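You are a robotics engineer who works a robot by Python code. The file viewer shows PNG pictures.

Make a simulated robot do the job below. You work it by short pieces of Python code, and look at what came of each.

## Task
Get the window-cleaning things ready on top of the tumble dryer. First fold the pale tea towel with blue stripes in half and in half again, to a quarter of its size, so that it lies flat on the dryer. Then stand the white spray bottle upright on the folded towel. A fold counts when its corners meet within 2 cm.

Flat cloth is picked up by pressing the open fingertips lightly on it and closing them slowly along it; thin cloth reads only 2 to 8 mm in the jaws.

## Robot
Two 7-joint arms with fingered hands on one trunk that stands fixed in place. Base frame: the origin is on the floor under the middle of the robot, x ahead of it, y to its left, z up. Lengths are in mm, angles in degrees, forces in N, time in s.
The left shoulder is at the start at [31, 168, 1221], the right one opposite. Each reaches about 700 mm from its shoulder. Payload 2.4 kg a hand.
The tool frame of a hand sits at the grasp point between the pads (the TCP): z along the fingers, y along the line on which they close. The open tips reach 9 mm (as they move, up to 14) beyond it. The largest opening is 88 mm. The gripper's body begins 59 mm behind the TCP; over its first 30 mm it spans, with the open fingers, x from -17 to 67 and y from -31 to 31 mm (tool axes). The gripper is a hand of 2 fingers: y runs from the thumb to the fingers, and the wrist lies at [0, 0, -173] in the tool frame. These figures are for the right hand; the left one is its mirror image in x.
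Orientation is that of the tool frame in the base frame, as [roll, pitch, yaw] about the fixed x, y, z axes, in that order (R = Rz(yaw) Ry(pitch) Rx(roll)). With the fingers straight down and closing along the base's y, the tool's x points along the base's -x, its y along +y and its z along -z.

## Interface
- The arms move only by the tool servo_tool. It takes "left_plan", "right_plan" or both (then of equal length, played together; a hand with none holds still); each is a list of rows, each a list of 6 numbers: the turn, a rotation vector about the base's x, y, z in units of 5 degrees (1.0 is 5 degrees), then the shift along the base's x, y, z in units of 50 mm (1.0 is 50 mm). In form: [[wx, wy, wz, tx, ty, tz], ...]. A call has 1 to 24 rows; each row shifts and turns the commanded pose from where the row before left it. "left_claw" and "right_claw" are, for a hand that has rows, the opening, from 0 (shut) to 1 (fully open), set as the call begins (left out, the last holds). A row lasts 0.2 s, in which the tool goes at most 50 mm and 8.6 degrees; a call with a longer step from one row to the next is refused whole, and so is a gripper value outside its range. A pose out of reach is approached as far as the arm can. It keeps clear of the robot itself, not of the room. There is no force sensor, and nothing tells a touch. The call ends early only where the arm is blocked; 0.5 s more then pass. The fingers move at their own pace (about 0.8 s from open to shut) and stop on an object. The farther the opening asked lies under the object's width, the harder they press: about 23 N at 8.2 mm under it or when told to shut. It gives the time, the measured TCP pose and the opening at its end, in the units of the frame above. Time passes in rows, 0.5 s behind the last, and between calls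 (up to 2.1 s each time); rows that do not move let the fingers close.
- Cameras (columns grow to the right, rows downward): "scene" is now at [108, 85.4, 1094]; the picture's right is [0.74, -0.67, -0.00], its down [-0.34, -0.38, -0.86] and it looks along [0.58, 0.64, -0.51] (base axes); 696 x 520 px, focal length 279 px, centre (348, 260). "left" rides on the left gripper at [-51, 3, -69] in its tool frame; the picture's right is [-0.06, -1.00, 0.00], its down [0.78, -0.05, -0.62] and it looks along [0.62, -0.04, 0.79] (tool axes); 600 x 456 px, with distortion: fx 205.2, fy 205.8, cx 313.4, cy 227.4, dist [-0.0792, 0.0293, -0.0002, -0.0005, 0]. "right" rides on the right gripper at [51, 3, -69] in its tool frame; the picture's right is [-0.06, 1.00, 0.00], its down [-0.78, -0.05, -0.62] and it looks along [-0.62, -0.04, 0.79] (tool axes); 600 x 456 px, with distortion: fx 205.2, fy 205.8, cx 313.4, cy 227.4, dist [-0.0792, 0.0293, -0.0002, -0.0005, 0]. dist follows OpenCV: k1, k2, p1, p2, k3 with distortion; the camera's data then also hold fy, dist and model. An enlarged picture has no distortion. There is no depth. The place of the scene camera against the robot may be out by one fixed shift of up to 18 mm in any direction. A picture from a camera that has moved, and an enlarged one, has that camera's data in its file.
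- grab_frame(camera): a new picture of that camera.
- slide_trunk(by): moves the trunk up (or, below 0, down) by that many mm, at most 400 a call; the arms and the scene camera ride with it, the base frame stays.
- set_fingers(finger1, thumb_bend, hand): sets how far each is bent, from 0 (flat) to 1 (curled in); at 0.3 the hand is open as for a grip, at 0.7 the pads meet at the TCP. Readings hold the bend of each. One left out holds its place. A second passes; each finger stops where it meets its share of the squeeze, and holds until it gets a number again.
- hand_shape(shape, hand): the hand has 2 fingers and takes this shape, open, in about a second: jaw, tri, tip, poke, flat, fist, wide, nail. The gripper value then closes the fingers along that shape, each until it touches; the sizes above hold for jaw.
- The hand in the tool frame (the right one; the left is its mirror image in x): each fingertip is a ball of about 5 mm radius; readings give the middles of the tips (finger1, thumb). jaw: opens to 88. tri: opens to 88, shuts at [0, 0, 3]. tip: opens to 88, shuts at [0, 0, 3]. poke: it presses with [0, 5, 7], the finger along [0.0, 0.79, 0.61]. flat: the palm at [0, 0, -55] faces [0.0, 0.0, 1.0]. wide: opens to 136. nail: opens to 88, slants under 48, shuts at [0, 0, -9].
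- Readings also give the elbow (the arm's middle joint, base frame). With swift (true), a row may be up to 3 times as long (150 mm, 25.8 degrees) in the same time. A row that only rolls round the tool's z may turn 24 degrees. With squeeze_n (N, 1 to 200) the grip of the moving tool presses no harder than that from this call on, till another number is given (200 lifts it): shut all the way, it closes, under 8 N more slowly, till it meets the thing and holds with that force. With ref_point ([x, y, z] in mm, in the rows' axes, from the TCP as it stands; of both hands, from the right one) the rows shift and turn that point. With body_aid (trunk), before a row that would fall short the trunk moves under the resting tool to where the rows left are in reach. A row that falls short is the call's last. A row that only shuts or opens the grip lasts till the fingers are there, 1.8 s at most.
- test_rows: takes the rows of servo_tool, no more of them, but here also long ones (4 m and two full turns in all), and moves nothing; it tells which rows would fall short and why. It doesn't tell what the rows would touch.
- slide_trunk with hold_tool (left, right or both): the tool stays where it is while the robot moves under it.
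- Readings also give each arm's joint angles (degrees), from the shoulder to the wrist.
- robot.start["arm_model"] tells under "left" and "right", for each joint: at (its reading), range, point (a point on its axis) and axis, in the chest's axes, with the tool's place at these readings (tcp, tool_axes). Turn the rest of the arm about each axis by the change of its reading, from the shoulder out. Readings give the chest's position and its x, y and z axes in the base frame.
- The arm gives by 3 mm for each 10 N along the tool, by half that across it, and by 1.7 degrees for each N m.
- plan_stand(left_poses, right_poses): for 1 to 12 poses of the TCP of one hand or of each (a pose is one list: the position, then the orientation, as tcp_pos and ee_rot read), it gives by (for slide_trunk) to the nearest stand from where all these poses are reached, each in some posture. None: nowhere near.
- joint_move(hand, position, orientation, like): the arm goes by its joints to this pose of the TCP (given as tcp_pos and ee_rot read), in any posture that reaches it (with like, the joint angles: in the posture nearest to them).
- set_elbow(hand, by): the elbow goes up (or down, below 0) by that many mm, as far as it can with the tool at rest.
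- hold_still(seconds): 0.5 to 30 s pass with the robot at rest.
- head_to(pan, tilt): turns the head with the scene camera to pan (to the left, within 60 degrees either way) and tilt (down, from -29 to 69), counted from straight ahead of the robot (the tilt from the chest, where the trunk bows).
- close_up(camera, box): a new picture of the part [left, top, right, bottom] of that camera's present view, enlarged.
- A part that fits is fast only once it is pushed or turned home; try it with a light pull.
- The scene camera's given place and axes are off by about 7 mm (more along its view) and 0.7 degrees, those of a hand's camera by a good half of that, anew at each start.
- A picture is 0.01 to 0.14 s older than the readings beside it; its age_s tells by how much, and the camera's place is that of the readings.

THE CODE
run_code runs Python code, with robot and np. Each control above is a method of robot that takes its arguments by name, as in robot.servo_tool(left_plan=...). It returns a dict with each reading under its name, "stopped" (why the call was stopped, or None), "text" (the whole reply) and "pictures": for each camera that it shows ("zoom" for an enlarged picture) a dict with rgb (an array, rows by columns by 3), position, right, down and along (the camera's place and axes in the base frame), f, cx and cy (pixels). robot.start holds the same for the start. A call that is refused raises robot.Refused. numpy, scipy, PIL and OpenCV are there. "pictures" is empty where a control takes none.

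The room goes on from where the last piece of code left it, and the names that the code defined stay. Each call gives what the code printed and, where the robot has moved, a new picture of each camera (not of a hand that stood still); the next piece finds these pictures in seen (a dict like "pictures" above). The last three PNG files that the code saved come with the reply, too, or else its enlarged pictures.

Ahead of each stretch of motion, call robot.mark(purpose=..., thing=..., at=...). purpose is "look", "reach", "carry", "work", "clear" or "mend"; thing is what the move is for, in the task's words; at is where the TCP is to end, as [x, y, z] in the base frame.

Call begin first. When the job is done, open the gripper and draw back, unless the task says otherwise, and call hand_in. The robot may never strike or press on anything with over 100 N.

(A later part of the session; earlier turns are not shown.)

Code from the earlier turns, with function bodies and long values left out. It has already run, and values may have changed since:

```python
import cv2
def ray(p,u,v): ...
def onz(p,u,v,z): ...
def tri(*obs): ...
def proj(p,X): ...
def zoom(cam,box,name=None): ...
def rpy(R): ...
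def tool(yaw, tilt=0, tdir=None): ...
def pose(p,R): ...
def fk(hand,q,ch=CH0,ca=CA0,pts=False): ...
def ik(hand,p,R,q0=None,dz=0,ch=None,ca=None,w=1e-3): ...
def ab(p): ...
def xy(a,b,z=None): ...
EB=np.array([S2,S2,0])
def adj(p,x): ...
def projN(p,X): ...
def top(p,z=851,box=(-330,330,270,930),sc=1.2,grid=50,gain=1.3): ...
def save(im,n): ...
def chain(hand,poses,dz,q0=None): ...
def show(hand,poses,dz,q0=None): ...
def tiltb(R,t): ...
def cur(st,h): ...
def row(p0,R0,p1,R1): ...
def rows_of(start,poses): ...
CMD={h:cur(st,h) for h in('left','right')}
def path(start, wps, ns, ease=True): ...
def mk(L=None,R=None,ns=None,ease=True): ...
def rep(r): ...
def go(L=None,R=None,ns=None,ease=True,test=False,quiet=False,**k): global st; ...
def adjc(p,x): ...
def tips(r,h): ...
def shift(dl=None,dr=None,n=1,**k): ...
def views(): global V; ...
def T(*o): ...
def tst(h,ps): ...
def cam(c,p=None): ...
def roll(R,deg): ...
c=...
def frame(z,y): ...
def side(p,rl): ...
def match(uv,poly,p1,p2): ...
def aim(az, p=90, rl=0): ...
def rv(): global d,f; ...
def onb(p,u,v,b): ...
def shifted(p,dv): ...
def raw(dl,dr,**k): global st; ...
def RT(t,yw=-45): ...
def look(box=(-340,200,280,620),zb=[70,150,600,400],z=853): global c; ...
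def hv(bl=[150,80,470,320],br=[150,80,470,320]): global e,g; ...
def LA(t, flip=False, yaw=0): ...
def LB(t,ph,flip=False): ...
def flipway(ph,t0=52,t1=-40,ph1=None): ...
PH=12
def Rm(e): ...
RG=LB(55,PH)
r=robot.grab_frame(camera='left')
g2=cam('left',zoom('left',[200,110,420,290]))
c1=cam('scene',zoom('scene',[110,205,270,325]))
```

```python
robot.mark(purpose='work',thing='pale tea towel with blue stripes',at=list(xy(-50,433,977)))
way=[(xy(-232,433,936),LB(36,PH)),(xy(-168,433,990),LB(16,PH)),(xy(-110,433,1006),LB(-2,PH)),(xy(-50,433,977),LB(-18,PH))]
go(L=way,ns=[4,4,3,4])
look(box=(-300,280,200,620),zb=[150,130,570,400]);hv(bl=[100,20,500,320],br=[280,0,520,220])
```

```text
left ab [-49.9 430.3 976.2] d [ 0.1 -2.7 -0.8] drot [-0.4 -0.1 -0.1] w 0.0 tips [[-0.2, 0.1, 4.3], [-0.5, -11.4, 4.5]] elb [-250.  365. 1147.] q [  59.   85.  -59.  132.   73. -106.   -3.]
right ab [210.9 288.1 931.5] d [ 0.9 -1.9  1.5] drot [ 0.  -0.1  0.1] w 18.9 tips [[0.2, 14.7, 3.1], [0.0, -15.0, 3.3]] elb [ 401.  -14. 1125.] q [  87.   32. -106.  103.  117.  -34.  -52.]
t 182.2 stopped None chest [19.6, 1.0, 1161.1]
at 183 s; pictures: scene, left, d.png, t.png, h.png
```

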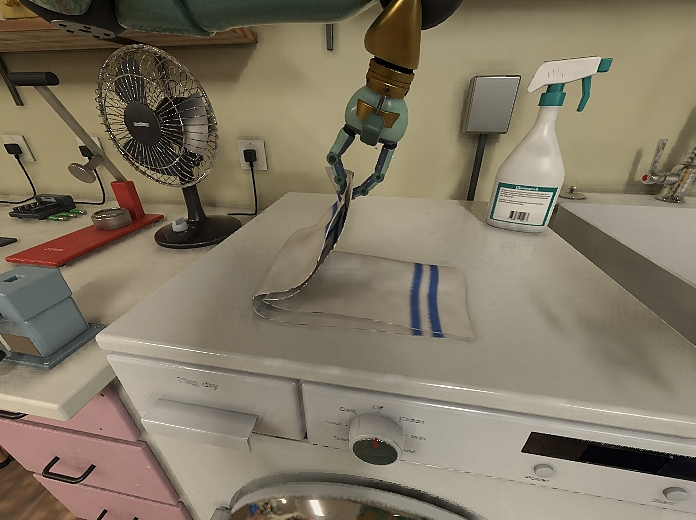

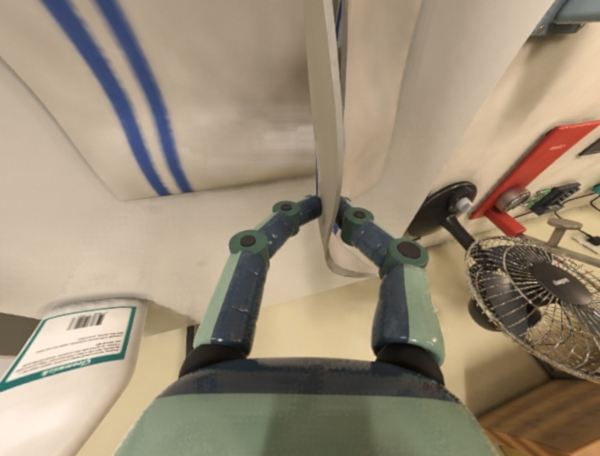

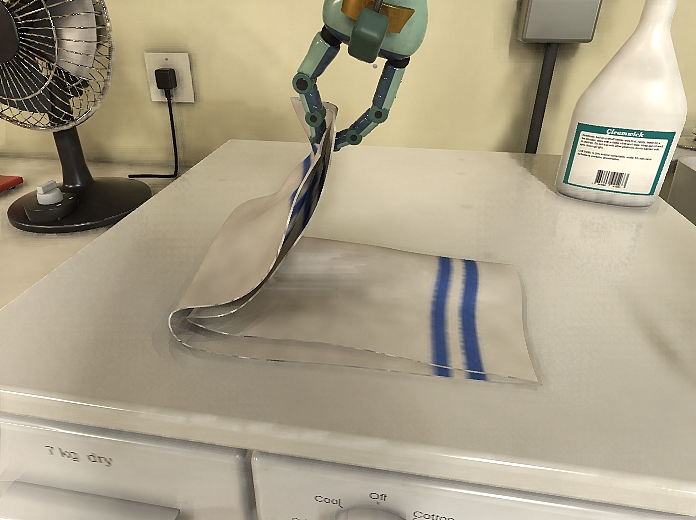

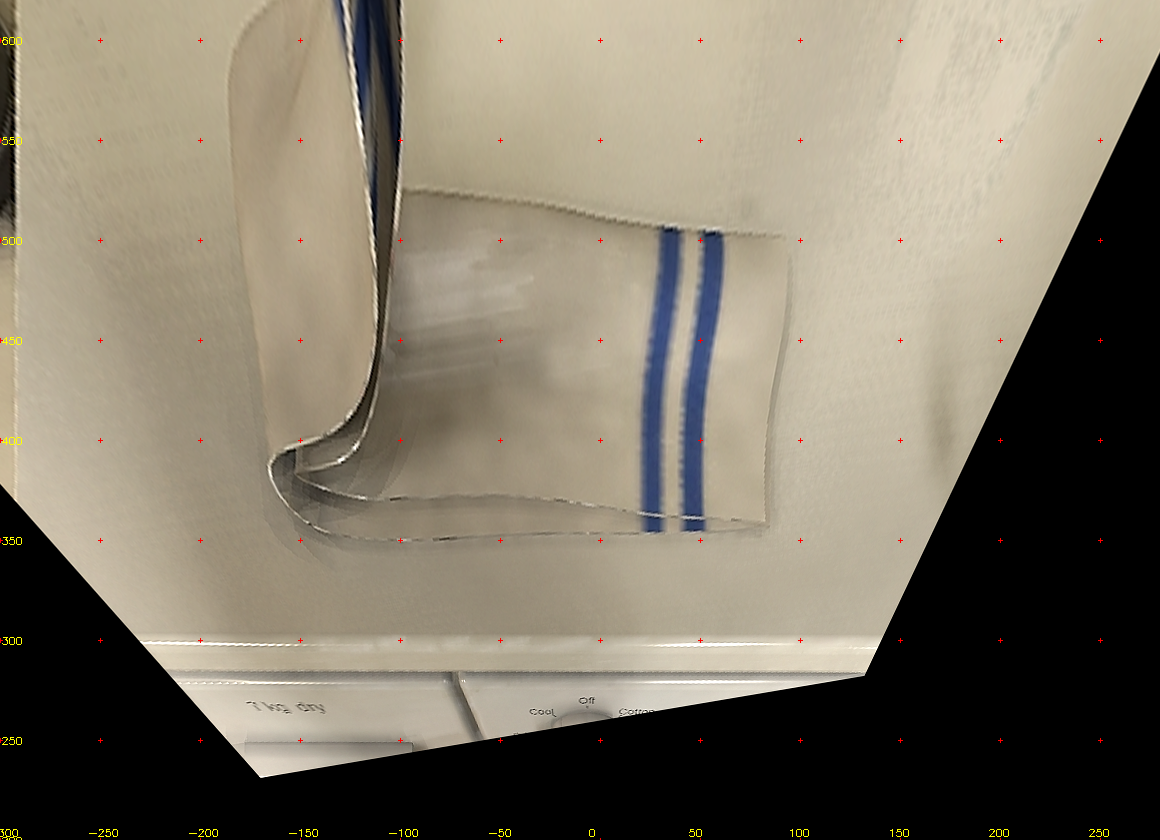

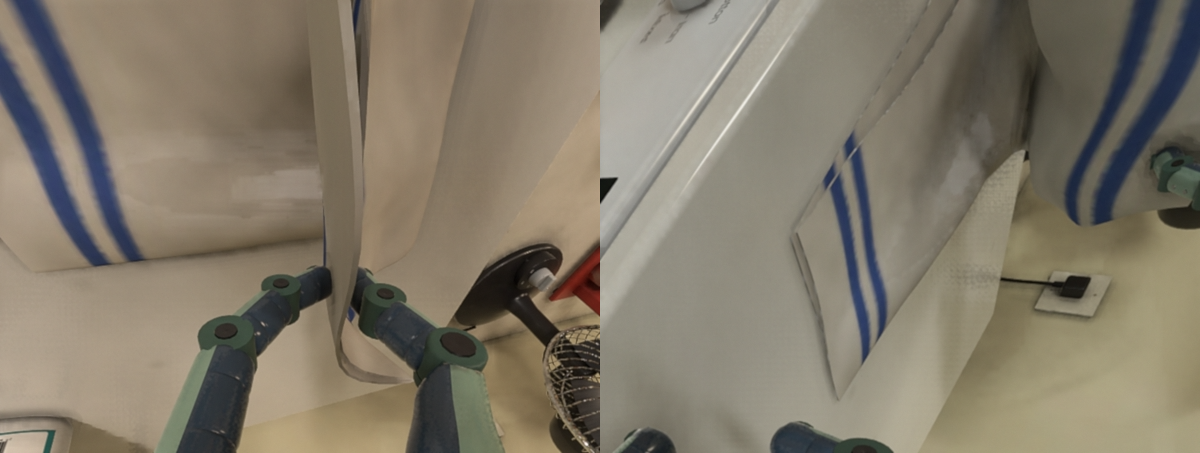

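```python
robot.mark(purpose='work',thing='pale tea towel with blue stripes',at=list(xy(20,433,960)))
go(L=[(xy(-14,433,988),LB(-24,PH)),(xy(20,433,960),LB(-31,PH))],ns=[3,4])
look(box=(-250,280,200,620),zb=[190,150,540,400]);hv(bl=[100,20,500,320],br=[280,0,520,220])
```

```text
left ab [ 19.9 429.5 960.6] d [-0.1 -3.5  0.6] drot [-0.4 -0.2 -0.1] w 0.0 tips [[-0.2, 0.1, 4.3], [-0.5, -11.4, 4.5]] elb [-143.  411. 1150.] q [  91.   61.  -98.  117.   77. -113.    7.]
right ab [211.1 288.1 931.4] d [ 1.1 -1.9  1.4] drot [ 0.  -0.1  0.1] w 18.9 tips [[0.2, 14.7, 3.1], [0.0, -15.0, 3.3]] elb [ 403.  -11. 1128.] q [  87.   32. -106.  103.  117.  -34.  -52.]
t 184.4 stopped None chest [20.5, 2.1, 1163.8]
at 185 s; pictures: scene, left, d.png, t.png, h.png
```

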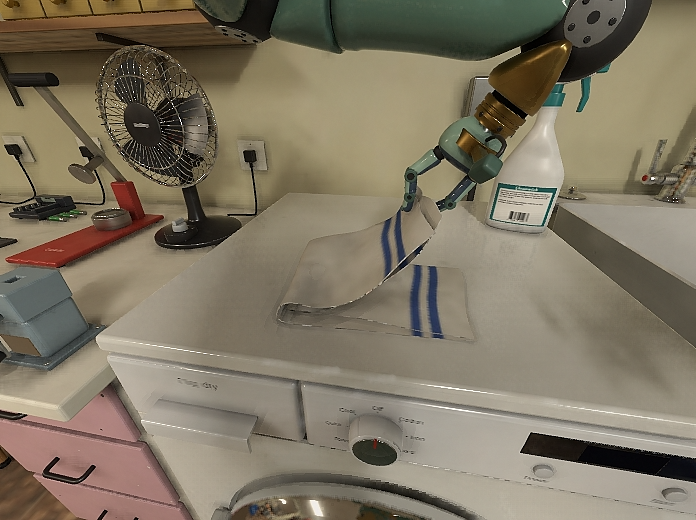

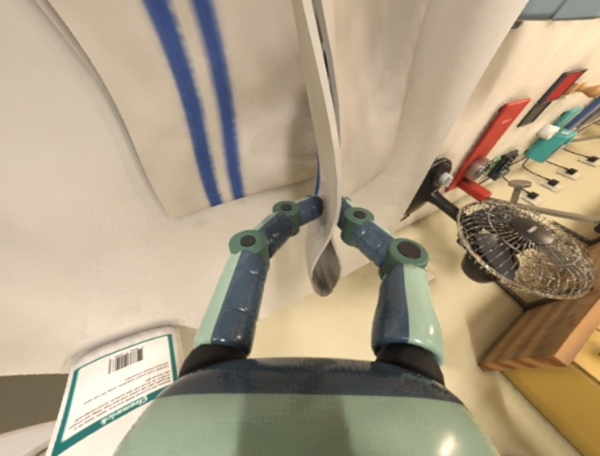

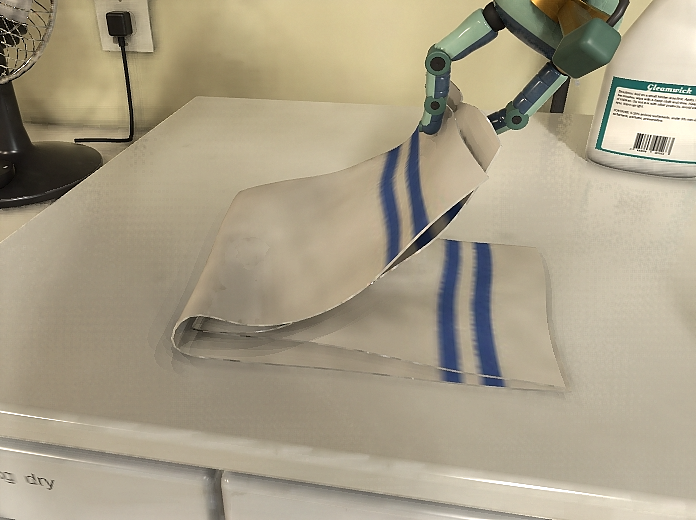

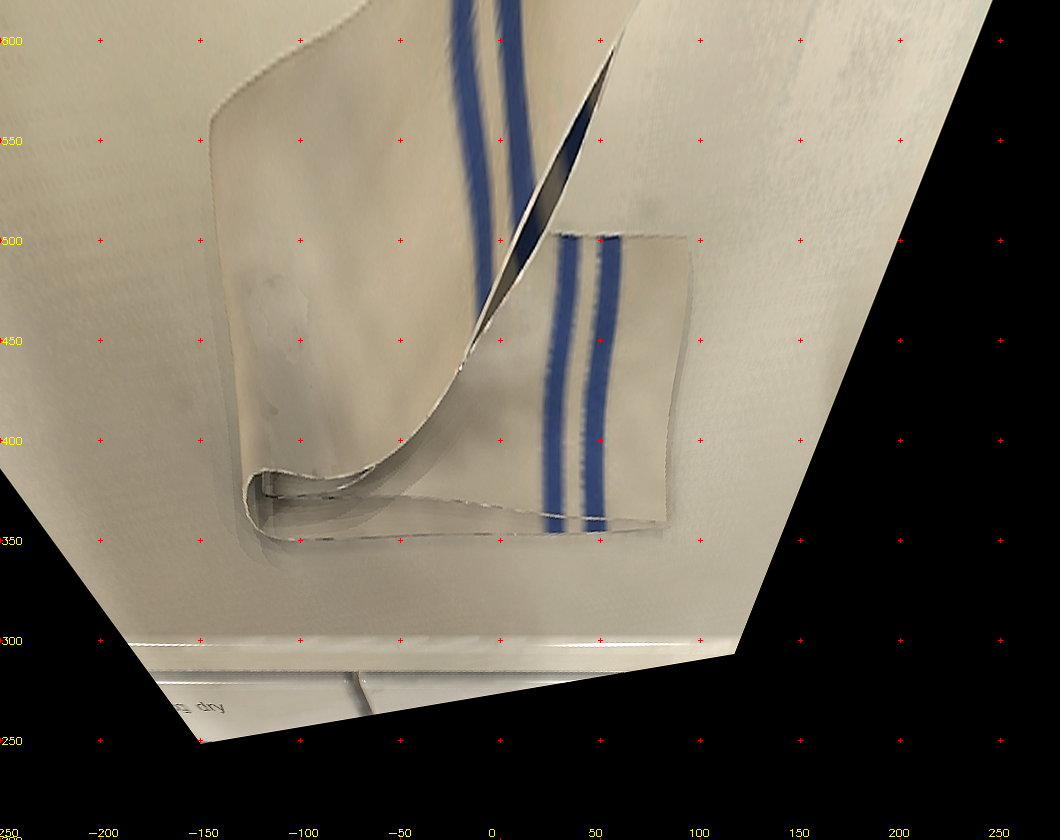

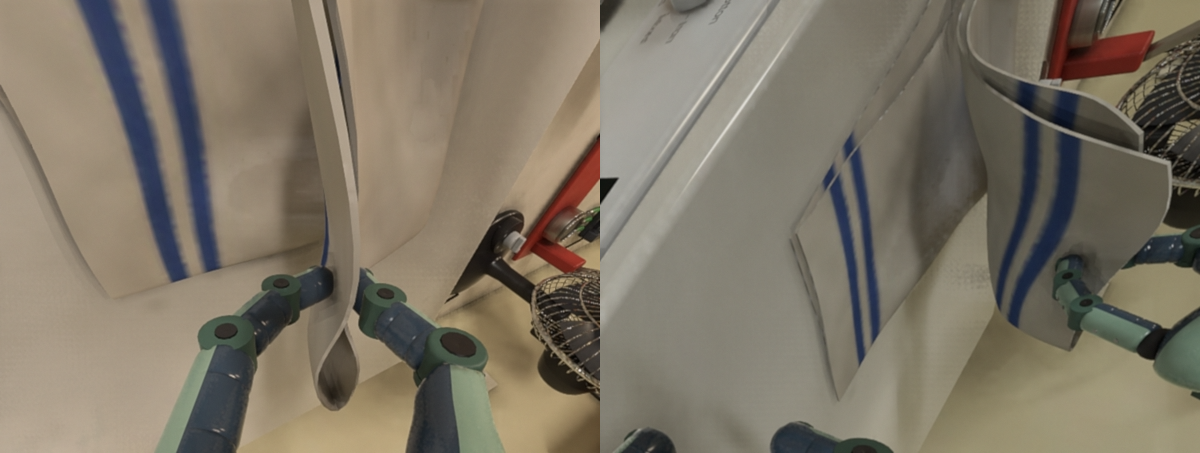

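```python
c1=cam('scene',zoom('scene',[360,180,500,350]))
e2=cam('right',zoom('right',[330,10,530,210]))
save(cv2.resize(np.clip(c1['rgb']*1.3,0,255).astype('u1'),None,fx=1.5,fy=1.5,interpolation=cv2.INTER_CUBIC),'c1.png')
save(cv2.resize(np.clip(e2['rgb']*1.5,0,255).astype('u1'),None,fx=1.5,fy=1.5,interpolation=cv2.INTER_CUBIC),'e2.png')
```

```text
at 185 s; pictures: c1.png, e2.png
```

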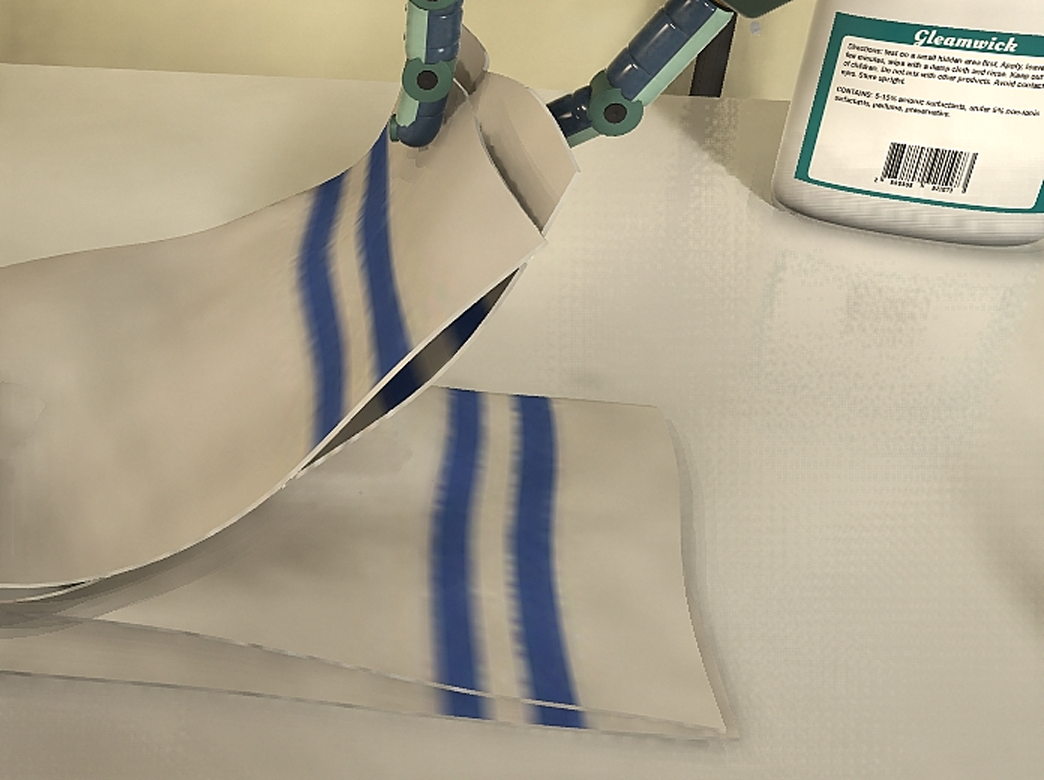

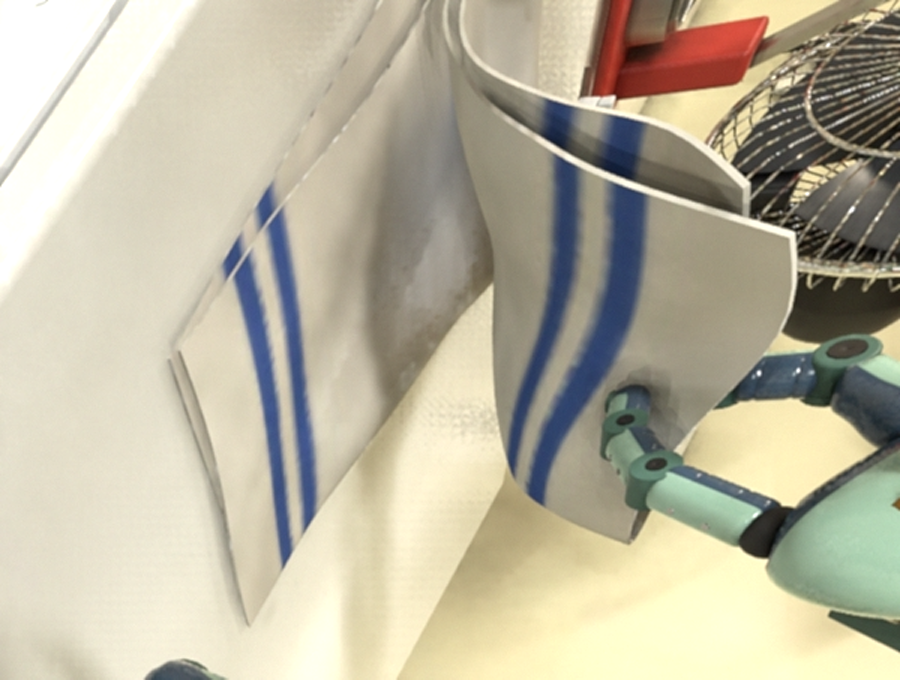

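```python
k=1/1.5
def TT(u1,u2,p1=None,p2=None): return T((c1 if p1 is None else p1,u1[0]*k,u1[1]*k),(e2 if p2 is None else p2,u2[0]*k,u2[1]*k))
print('outer corner',TT((546,241),(748,182)))
print('inner corner',TT((580,171),(794,233)))
print('outer stripe',TT((411,346),(646,121)))
print('lying top',TT((724,729),(178,350)),'low',TT((737,737),(169,358)))
print('lying crease end',TT((660,406),(248,622)))
print('lying stripe',TT((580,707),(226,275)),TT((552,398),(281,569)))
for z in (852,856): print(z,ab(onz(c1,724*k,729*k,z)),ab(onz(c1,660*k,406*k,z)),ab(onz(e2,178*k,350*k,z)),ab(onz(e2,248*k,622*k,z)))
```

```text
outer corner (array([ 29.3, 358.3, 965.4]), [1.1, 1.1])
inner corner (array([ 34.4, 365.6, 976.5]), [1.2, 1.2])
outer stripe (array([  7.4, 358.7, 941.1]), [0.4, 0.4])
lying top (array([ 82.3, 358.5, 854.5]), [0.5, 0.5]) low (array([ 85.3, 358.5, 852.9]), [0.7, 0.7])
lying crease end (array([ 93.7, 499.6, 854.3]), [0.0, 0.0])
lying stripe (array([ 52.5, 359.8, 854.2]), [0.0, 0.0]) (array([ 61.7, 501.7, 853.6]), [0.6, 0.6])
852 [ 83.3 360.5 852. ] [ 94.8 503.7 852. ] [ 79.2 361.9 852. ] [ 91.4 504.7 852. ]
856 [ 81.5 356.  856. ] [ 92.8 496.5 856. ] [ 83.6 357.5 856. ] [ 95.3 495.9 856. ]
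at 185 s; pictures: none, as the robot has not moved
```

```python
def onb(p,u,v,b):
    o,d=ray(p,u,v);return ab(o+d*(b-o@EB)/(d@EB))
pts=[(190,355),(177,347),(173,335),(178,322),(190,316),(215,320),(250,326),(290,323),(330,309),(370,285),(400,256),(440,216),(487,178)]
P=np.array([onb(c,u,v,b) for (u,v),b in zip(pts,np.linspace(350,358,len(pts)))])
s=np.r_[0,np.cumsum(np.linalg.norm(np.diff(P,axis=0),axis=1))]
print(np.c_[P,s,P[:,0]+s[-1]-s].round(1))
for t1 in (-36,-40,-45):
    ps=path(CMD['left'],[(xy(45,431,935),LB(-35,PH)),(xy(67,430,878),LB(t1,PH)),(xy(105,425,905),LB(t1,PH))],[2,3,2],False);print(t1,tst('left',ps))
```

```text
[[-110.5  350.   853.7    0.    97.5]
 [-117.7  350.7  857.7    8.2   82.2]
 [-119.2  351.3  865.1   15.8   73. ]
 [-115.6  352.   873.7   25.1   67.3]
 [-108.8  352.7  877.9   33.2   66. ]
 [ -95.6  353.3  876.5   46.5   65.9]
 [ -77.2  354.   874.5   65.    65.8]
 [ -56.2  354.7  878.7   86.4   65.4]
 [ -35.9  355.3  889.5  109.4   62.7]
 [ -17.   356.   905.5  134.2   56.8]
 [  -4.1  356.7  922.5  155.6   48.3]
 [  11.6  357.3  944.2  182.4   37.3]
 [  28.9  358.   963.2  208.1   28.9]]
-36 every row is in reach
-40 every row is in reach
-45 every row is in reach
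at 185 s; pictures: scene
```

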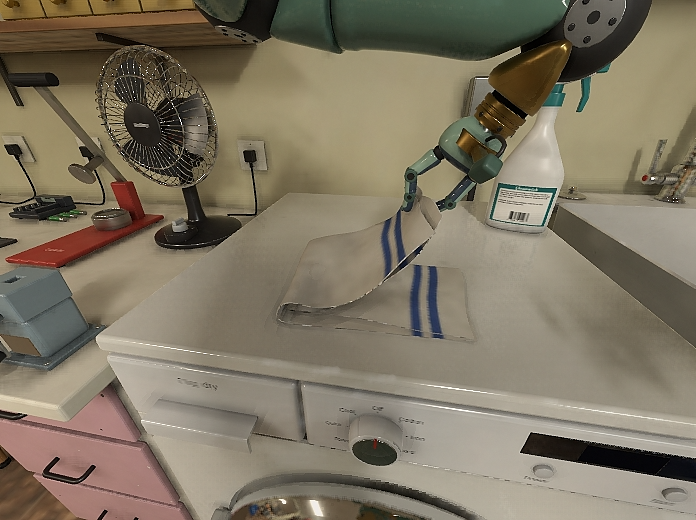

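```python
robot.mark(purpose='work',thing='pale tea towel with blue stripes',at=list(xy(51,431,918)))
go(L=[(xy(34,432,957),LB(-33,PH)),(xy(51,431,918),LB(-38,PH))],ns=[3,4])
look(box=(-250,280,200,620),zb=[240,190,520,380])
c1=cam('scene',zoom('scene',[380,220,500,350]))
e2=cam('right',zoom('right',[320,30,500,210]))
save(np.hstack([np.clip(c1['rgb']*1.3,0,255).astype('u1')[:453],np.clip(e2['rgb']*1.5,0,255).astype('u1')]),'h.png')
```

```text
left ab [ 51.8 427.7 917.4] d [ 0.8 -3.3 -0.6] drot [-0.7 -0.2 -0.1] w 0.0 tips [[-0.2, 0.1, 4.3], [-0.5, -11.4, 4.5]] elb [ -76.  418. 1163.] q [  97.   46. -117.  105.   82. -104.   10.]
right ab [211.2 288.  931.4] d [ 1.2 -2.   1.4] drot [ 0.  -0.1  0.1] w 18.9 tips [[0.2, 14.7, 3.1], [0.0, -15.0, 3.3]] elb [ 403.  -10. 1129.] q [  87.   33. -106.  103.  117.  -34.  -52.]
t 186.8 stopped None chest [21.4, 0.6, 1162.2]
at 187 s; pictures: scene, left, d.png, t.png, h.png
```

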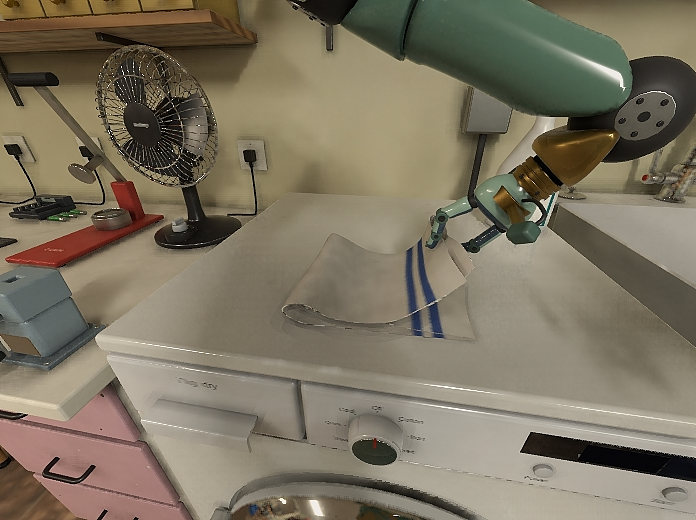

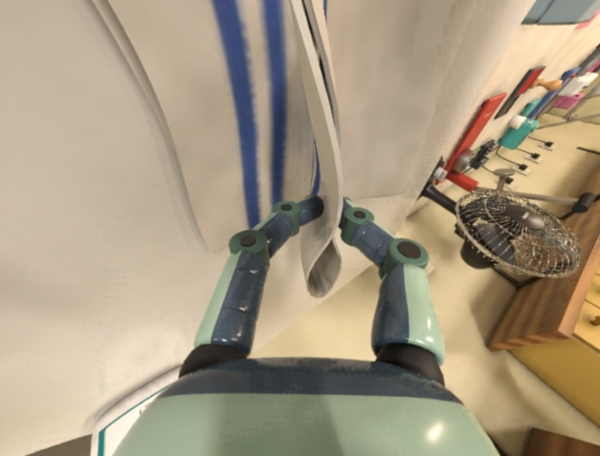

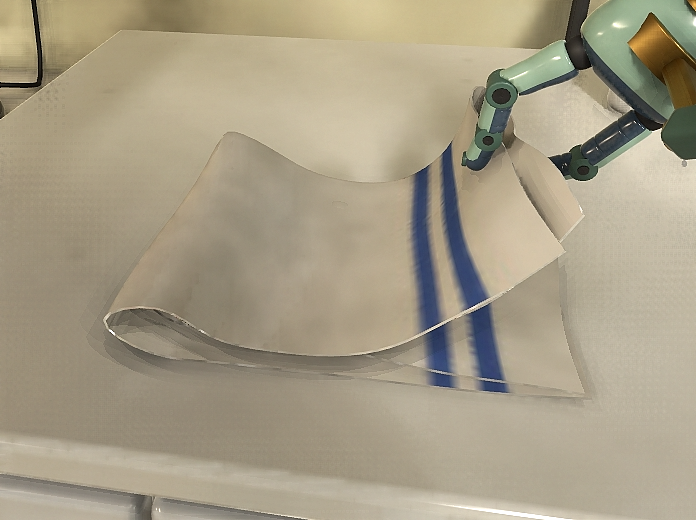

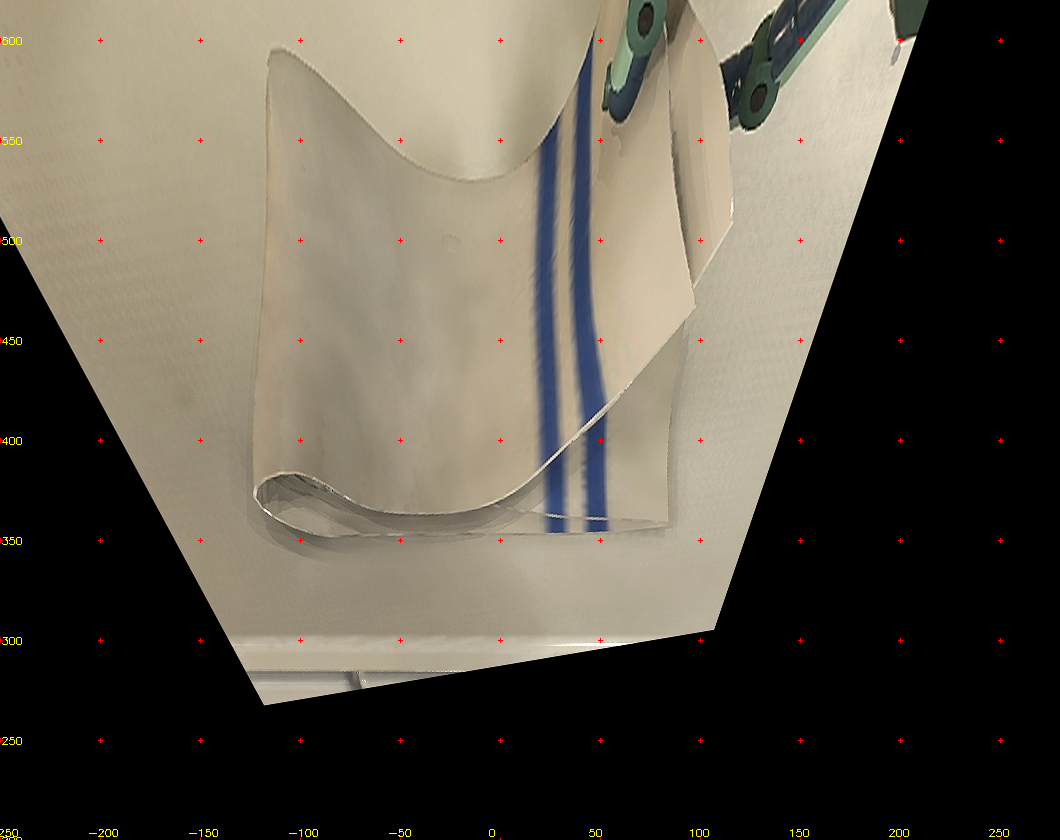

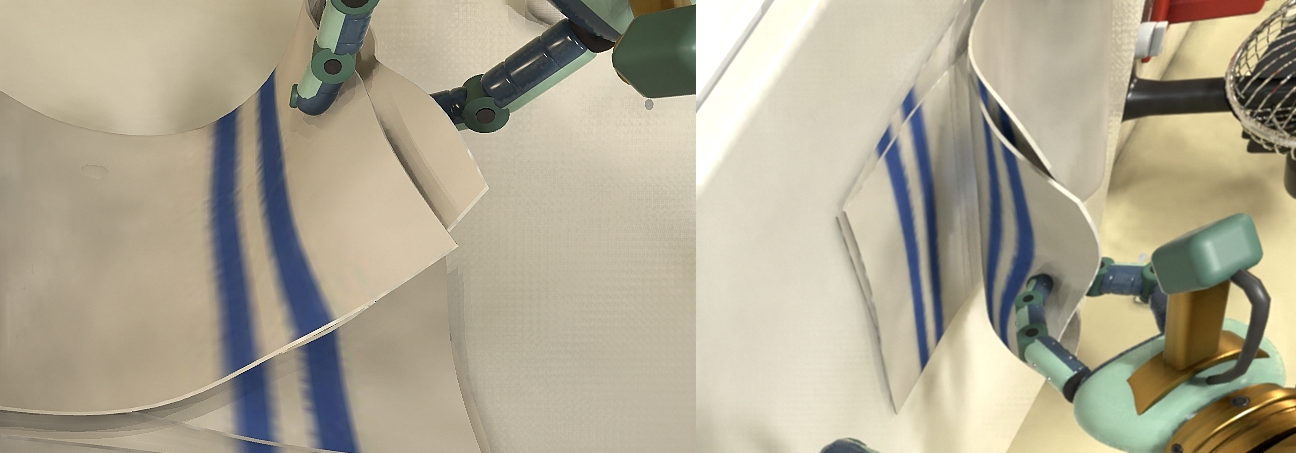

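```python
print('outer',T((c1,458,245),(e2,1052-696,172)),'inner',T((c1,488,187),(e2,1078-696,198)))
pts=[(160,357),(125,342),(104,320),(115,311),(145,307),(180,320),(215,339),(260,350),(330,356),(390,345),(430,330),(480,303),(520,280),(566,252)]
P=np.array([onb(c,u,v,b) for (u,v),b in zip(pts,np.linspace(351,355,len(pts)))])
s=np.r_[0,np.cumsum(np.linalg.norm(np.diff(P,axis=0),axis=1))]
print(np.c_[P,s,P[:,0]+s[-1]-s].round(1))
pts=[(224,133),(245,134),(285,158),(325,177),(370,182),(415,174),(450,142),(462,110),(476,87)]
P=np.array([onb(c,u,v,b) for (u,v),b in zip(pts,np.linspace(500,497,len(pts)))])
s=np.r_[0,np.cumsum(np.linalg.norm(np.diff(P,axis=0),axis=1))]
print(np.c_[P,s,P[:,0]+s[-1]-s].round(1))
g2=cam('left',zoom('left',[180,110,480,335]))
save(cv2.resize(np.clip(g2['rgb']*1.3,0,255).astype('u1'),None,fx=1.5,fy=1.5,interpolation=cv2.INTER_CUBIC),'g2.png')
```

```text
outer (array([ 63.1, 357.1, 922.3]), [2.2, 2.2]) inner (array([ 68.1, 362.4, 933.3]), [1.1, 1.1])
[[ -89.7  351.   853.6    0.   141.8]
 [-104.8  351.3  859.4   16.2  110.5]
 [-113.   351.6  869.9   29.5   89. ]
 [-107.7  351.9  875.1   36.9   86.9]
 [ -94.5  352.2  878.6   50.6   86.4]
 [ -80.   352.5  873.5   65.9   85.5]
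 [ -65.6  352.8  865.2   82.5   83.3]
 [ -46.8  353.2  861.8  101.7   83. ]
 [ -17.8  353.5  862.5  130.7   83. ]
 [   5.6  353.8  871.4  155.7   81.4]
 [  20.2  354.1  880.7  173.    78.7]
 [  36.9  354.4  895.6  195.4   73. ]
 [  49.4  354.7  907.3  212.5   68.3]
 [  62.8  355.   920.7  231.5   62.8]]
[[-94.3 500.  893.4   0.   85.3]
 [-81.7 499.6 893.9  12.6  85.3]
 [-58.  499.2 880.5  39.9  81.7]
 [-34.1 498.9 870.2  65.9  79.6]
 [ -7.8 498.5 869.3  92.2  79.6]
 [ 17.2 498.1 876.8 118.3  78.5]
 [ 34.1 497.8 898.1 145.5  68.2]
 [ 38.  497.4 917.4 165.1  52.5]
 [ 43.4 497.  930.8 179.6  43.4]]
at 187 s; pictures: g2.png
```

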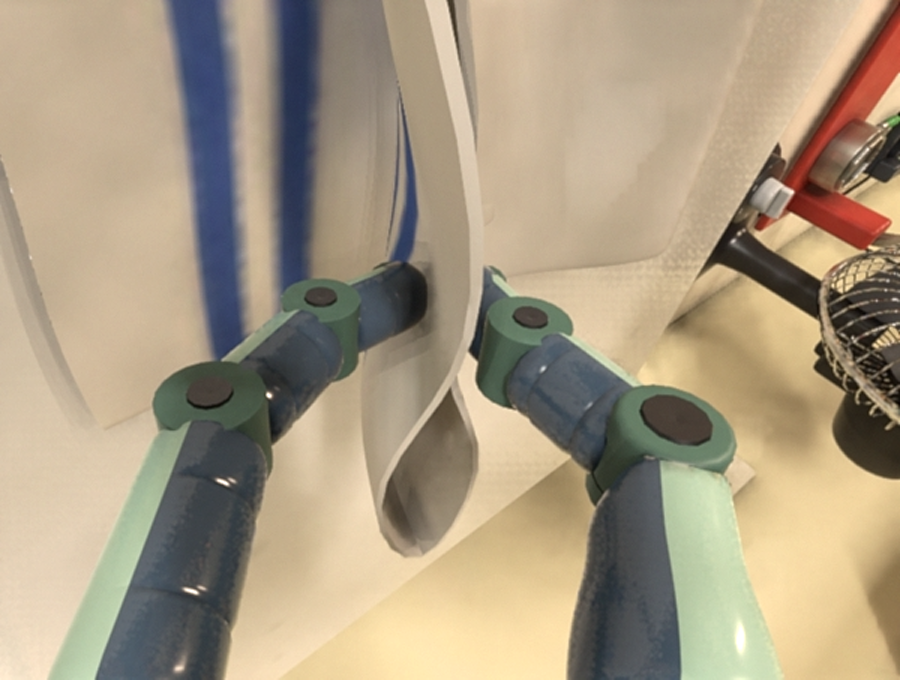

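```python
robot.mark(purpose='work',thing='pale tea towel with blue stripes',at=list(xy(68,431,880)))
go(L=[(xy(68,431,880),LB(-45,PH))],ns=[5])
look(box=(-250,280,200,620),zb=[240,190,520,380])
c1=cam('scene',zoom('scene',[390,240,520,350]))
e2=cam('right',zoom('right',[310,50,470,210]))
save(np.hstack([np.clip(c1['rgb']*1.3,0,255).astype('u1')[:520],np.pad(np.clip(e2['rgb']*1.5,0,255).astype('u1'),((0,67),(0,0),(0,0)))]),'h.png')
```

```text
left ab [ 67.7 427.2 877.9] d [-0.3 -3.8 -2.1] drot [-0.1 -0.   0. ] w 0.0 tips [[-0.2, 0.1, 4.3], [-0.5, -11.4, 4.5]] elb [ -29.  408. 1133.] q [  90.   36. -119.   91.   82. -105.    8.]
right ab [211.6 289.1 930.5] d [ 1.6 -0.9  0.5] drot [ 0.  -0.1  0.1] w 18.9 tips [[0.2, 14.7, 3.1], [0.0, -15.0, 3.3]] elb [ 403.  -10. 1129.] q [  87.   33. -106.  103.  117.  -34.  -51.]
t 188.7 stopped None chest [21.7, 0.4, 1162.2]
at 189 s; pictures: scene, left, d.png, t.png, h.png
```

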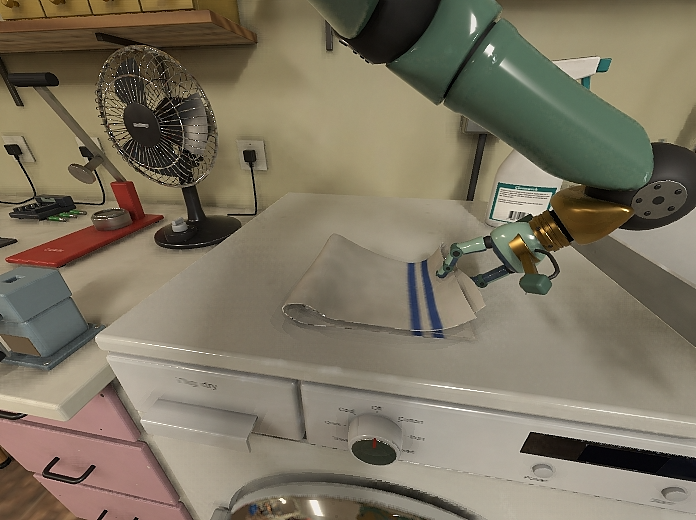

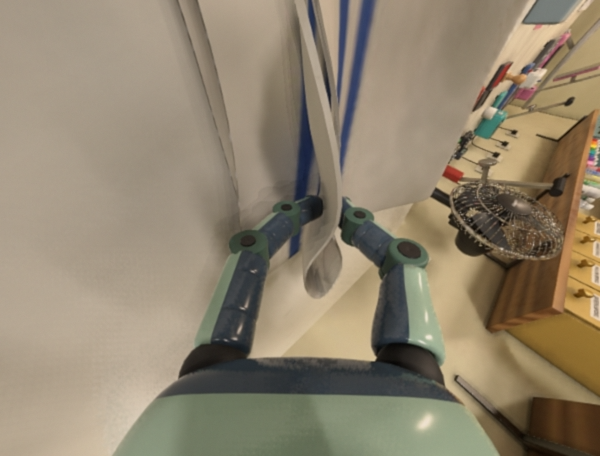

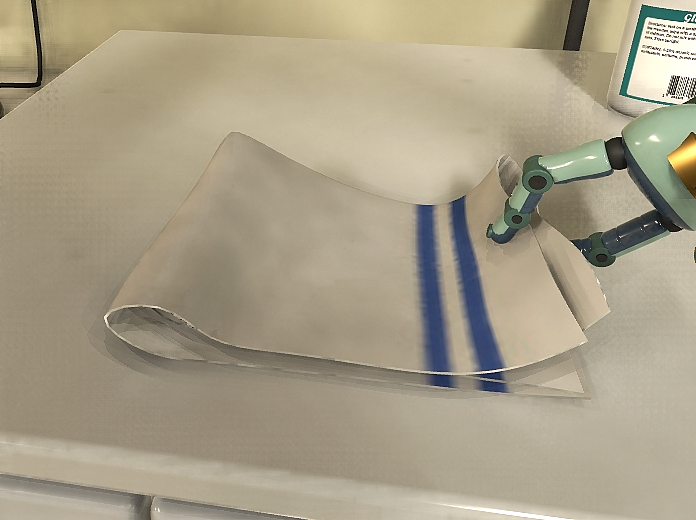

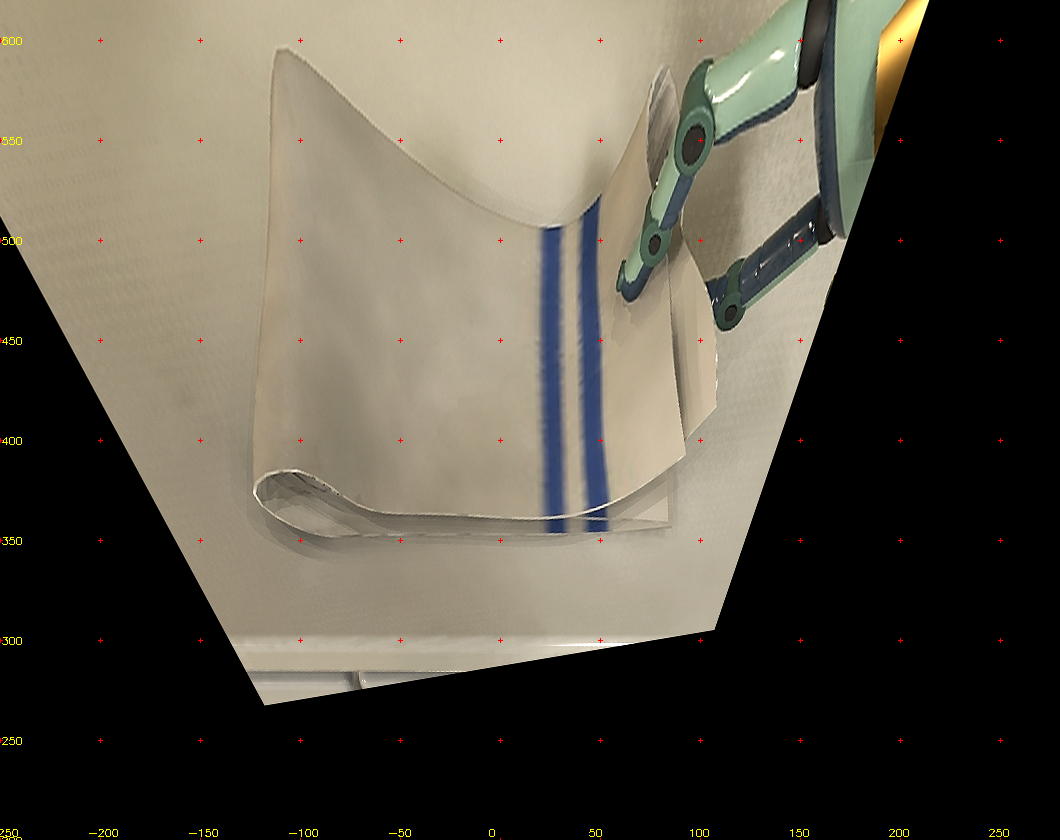

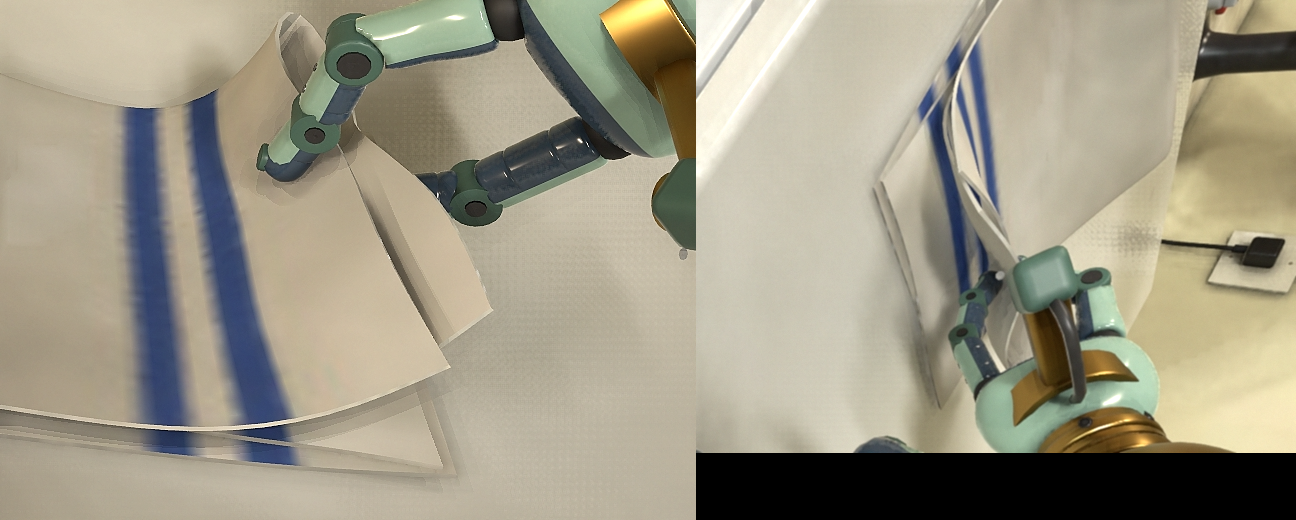

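```python
print('far loop',T((c,233,132),(e2,1168-696,160)))
Rr=CMD['left'][1]
robot.mark(purpose='clear',thing='pale tea towel with blue stripes',at=list(xy(128,428,905)))
go(L=[(xy(68,431,882),Rr),(xy(100,430,886),Rr),(xy(128,428,905),Rr)],ns=[3,3,2],ease=False,left_claw=0.2)
look(box=(-250,280,200,620),zb=[240,190,520,380])
c1=cam('scene',zoom('scene',[390,240,520,350]))
e2=cam('right',zoom('right',[310,50,470,210]))
save(np.hstack([np.clip(c1['rgb']*1.3,0,255).astype('u1')[:520],np.pad(np.clip(e2['rgb']*1.5,0,255).astype('u1'),((0,67),(0,0),(0,0)))]),'h.png')
```

```text
far loop (array([-88.7, 502.1, 895.8]), [2.2, 2.2])
left ab [128.  425.3 905.2] d [-0.  -2.7  0.2] drot [-0.2  0.   0. ] w 18.9 tips [[-0.2, 13.6, 3.0], [-0.8, -14.8, 2.8]] elb [  24.  391. 1145.] q [  93.   25. -118.   79.   88. -107.    4.]
right ab [211.8 289.  930.5] d [ 1.8 -1.   0.5] drot [ 0.  -0.1  0.1] w 18.9 tips [[0.2, 14.7, 3.1], [0.0, -15.0, 3.3]] elb [ 403.  -10. 1129.] q [  87.   33. -106.  103.  117.  -34.  -51.]
t 192.0 stopped None chest [21.8, 0.1, 1162.0]
at 192 s; pictures: scene, left, d.png, t.png, h.png
```

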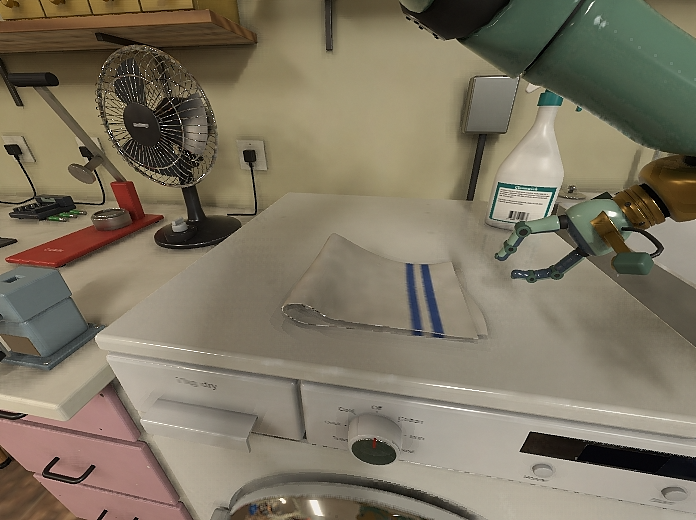

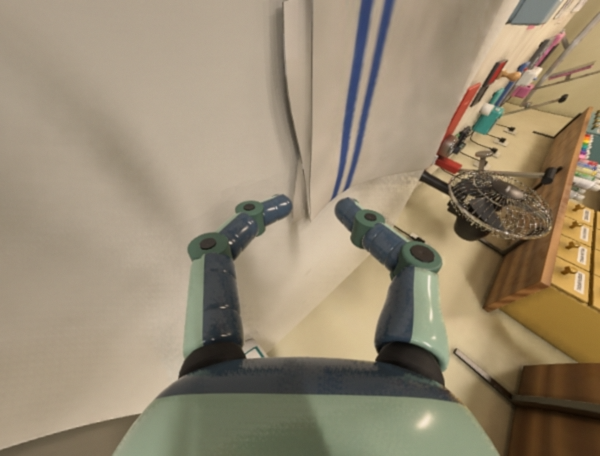

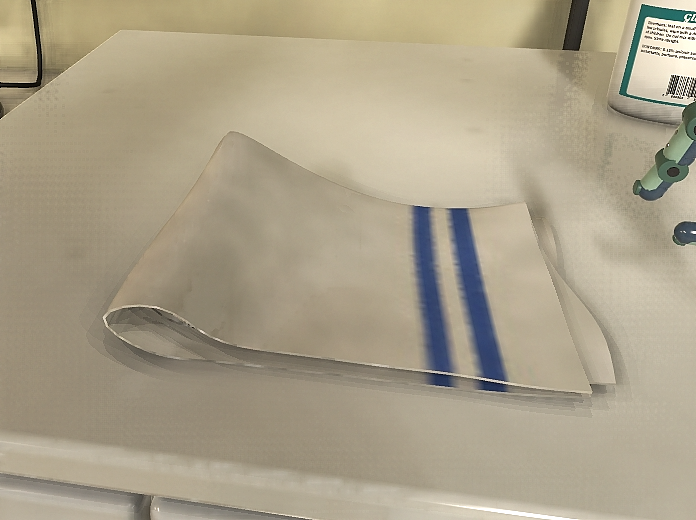

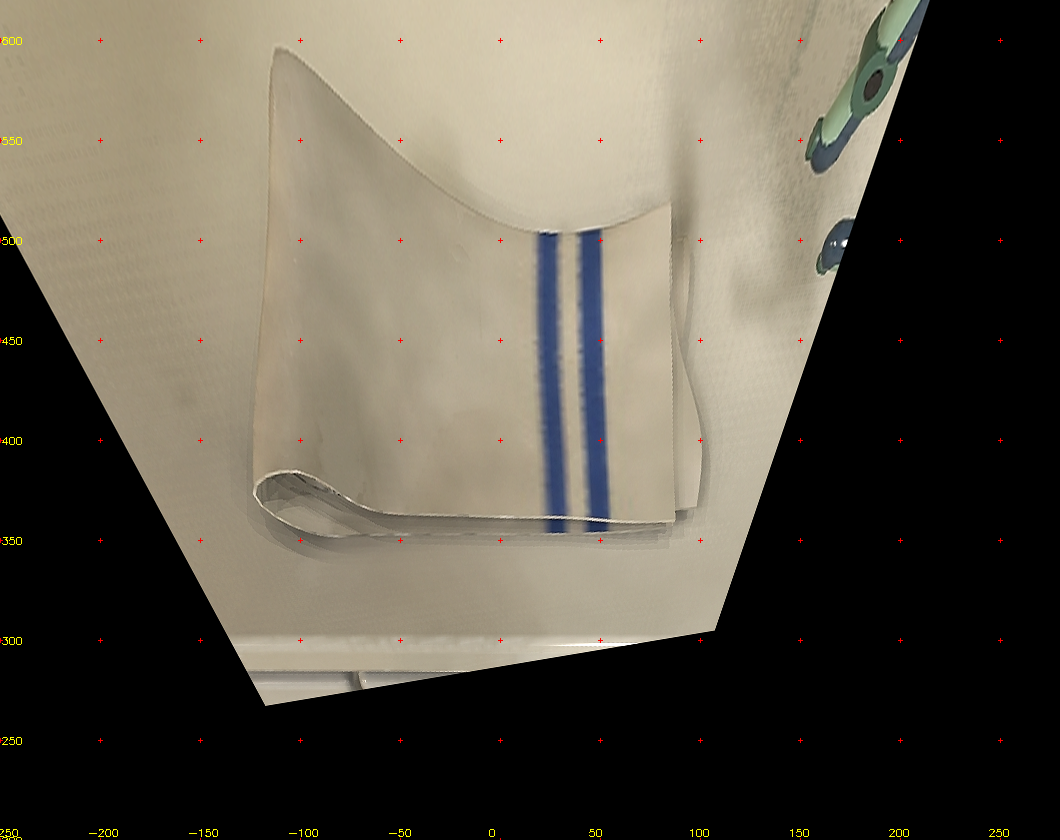

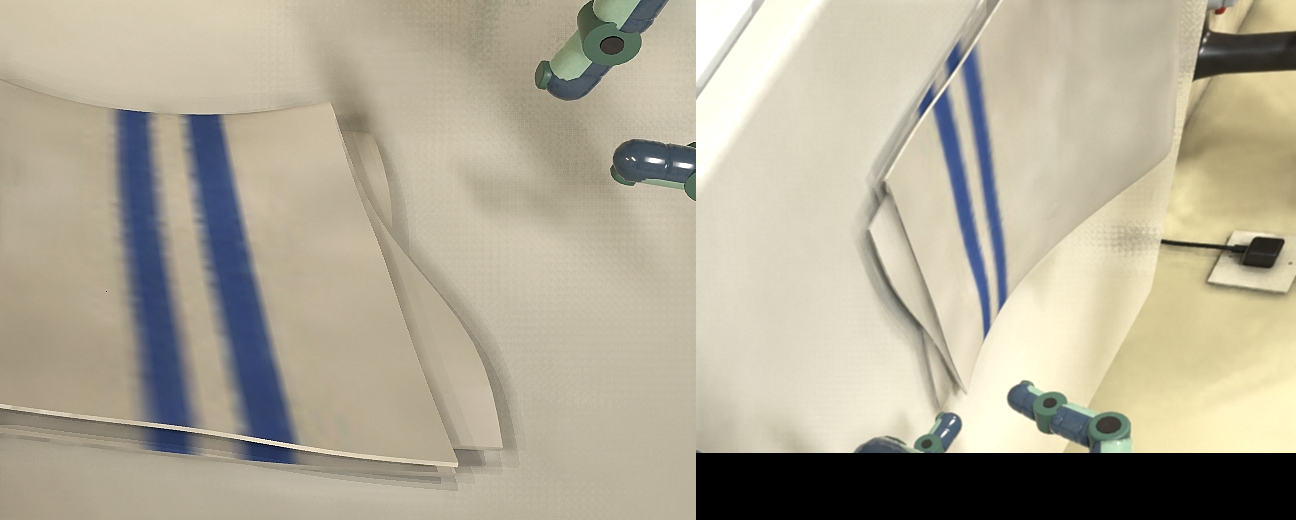

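```python
e3=cam('right',zoom('right',[330,95,400,200]))
g3=cam('left',zoom('left',[250,140,370,250]))
save(np.hstack([np.clip(e3['rgb']*1.5,0,255).astype('u1'),np.clip(g3['rgb']*1.4,0,255).astype('u1')]),'h.png')
print('outer',T((c1,457,465),(e2,887-696,180)),'inner',T((c1,501,448),(e2,869-696,229)))
print('far top',T((c1,330,102),(e2,965-696,391)),'far low',[ab(onz(c1,370,133,z)) for z in (852,855)])
print('low corner',[ab(onz(c1,454,476,z)) for z in (851,853)])
print('far loop',T((c,231,131),(e2,1168-696,160)))
```

```text
outer (array([ 85.3, 355.9, 858.3]), [1.4, 1.4]) inner (array([ 97.4, 366.5, 854.5]), [1.1, 1.1])
far top (array([ 81.1, 501.6, 862.5]), [0.2, 0.2]) far low [array([ 94.7, 502.9, 852. ]), array([ 93.2, 497.4, 855. ])]
low corner [array([ 86.8, 358.4, 851. ]), array([ 85.9, 356.2, 853. ])]
far loop (array([-89.8, 503.2, 895.7]), [2.1, 2.1])
at 192 s; pictures: h.png
```

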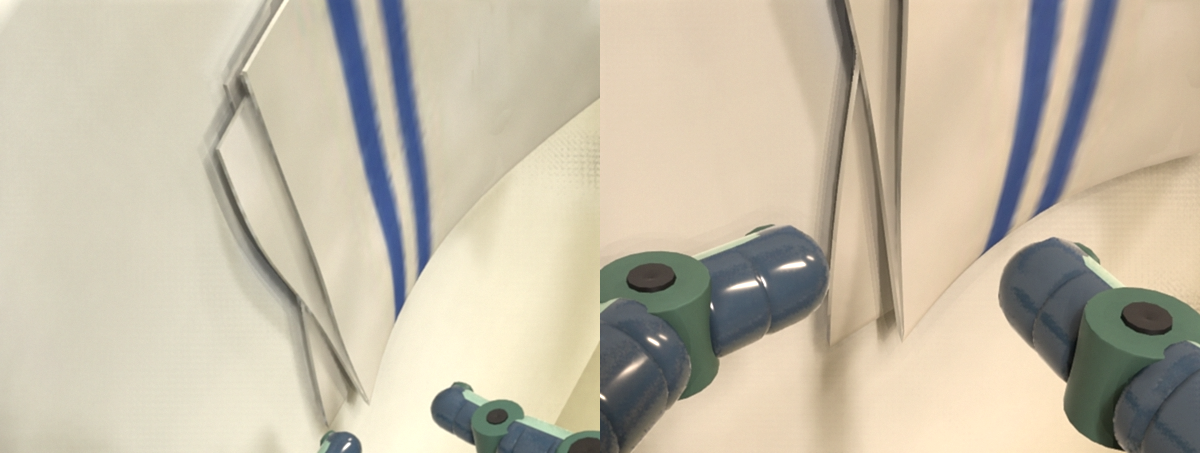

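```python
robot.mark(purpose='work',thing='pale tea towel with blue stripes',at=list(xy(-83,491,871)))
way=[(xy(30,455,945),LB(-25,PH)),(xy(-92,492,922),LB(0,PH)),(xy(-83,491,871),LB(0,PH))]
go(L=way,ns=[4,5,5],left_claw=0)
look(box=(-250,280,200,620),zb=[240,190,520,380]);hv(bl=[150,60,470,300],br=[310,0,510,200])
```

```text
left ab [-85.3 488.7 868.2] d [-2.3 -2.3 -2.8] drot [-0.1  0.1 -0. ] w 0.0 tips [[0.5, 4.4, 2.5], [-0.1, -2.2, 2.1]] elb [-283.  335. 1142.] q [ 102.   96. -124.  115.   66.  -63.  -18.]
right ab [210.9 289.6 931.9] d [ 0.9 -0.4  1.9] drot [ 0.1 -0.1  0.1] w 18.9 tips [[0.2, 14.7, 3.1], [0.0, -15.0, 3.3]] elb [ 402.  -12. 1125.] q [  88.   33. -105.  103.  117.  -34.  -51.]
t 195.3 stopped None chest [20.2, 1.8, 1159.2]
at 195 s; pictures: scene, left, d.png, t.png, h.png
```

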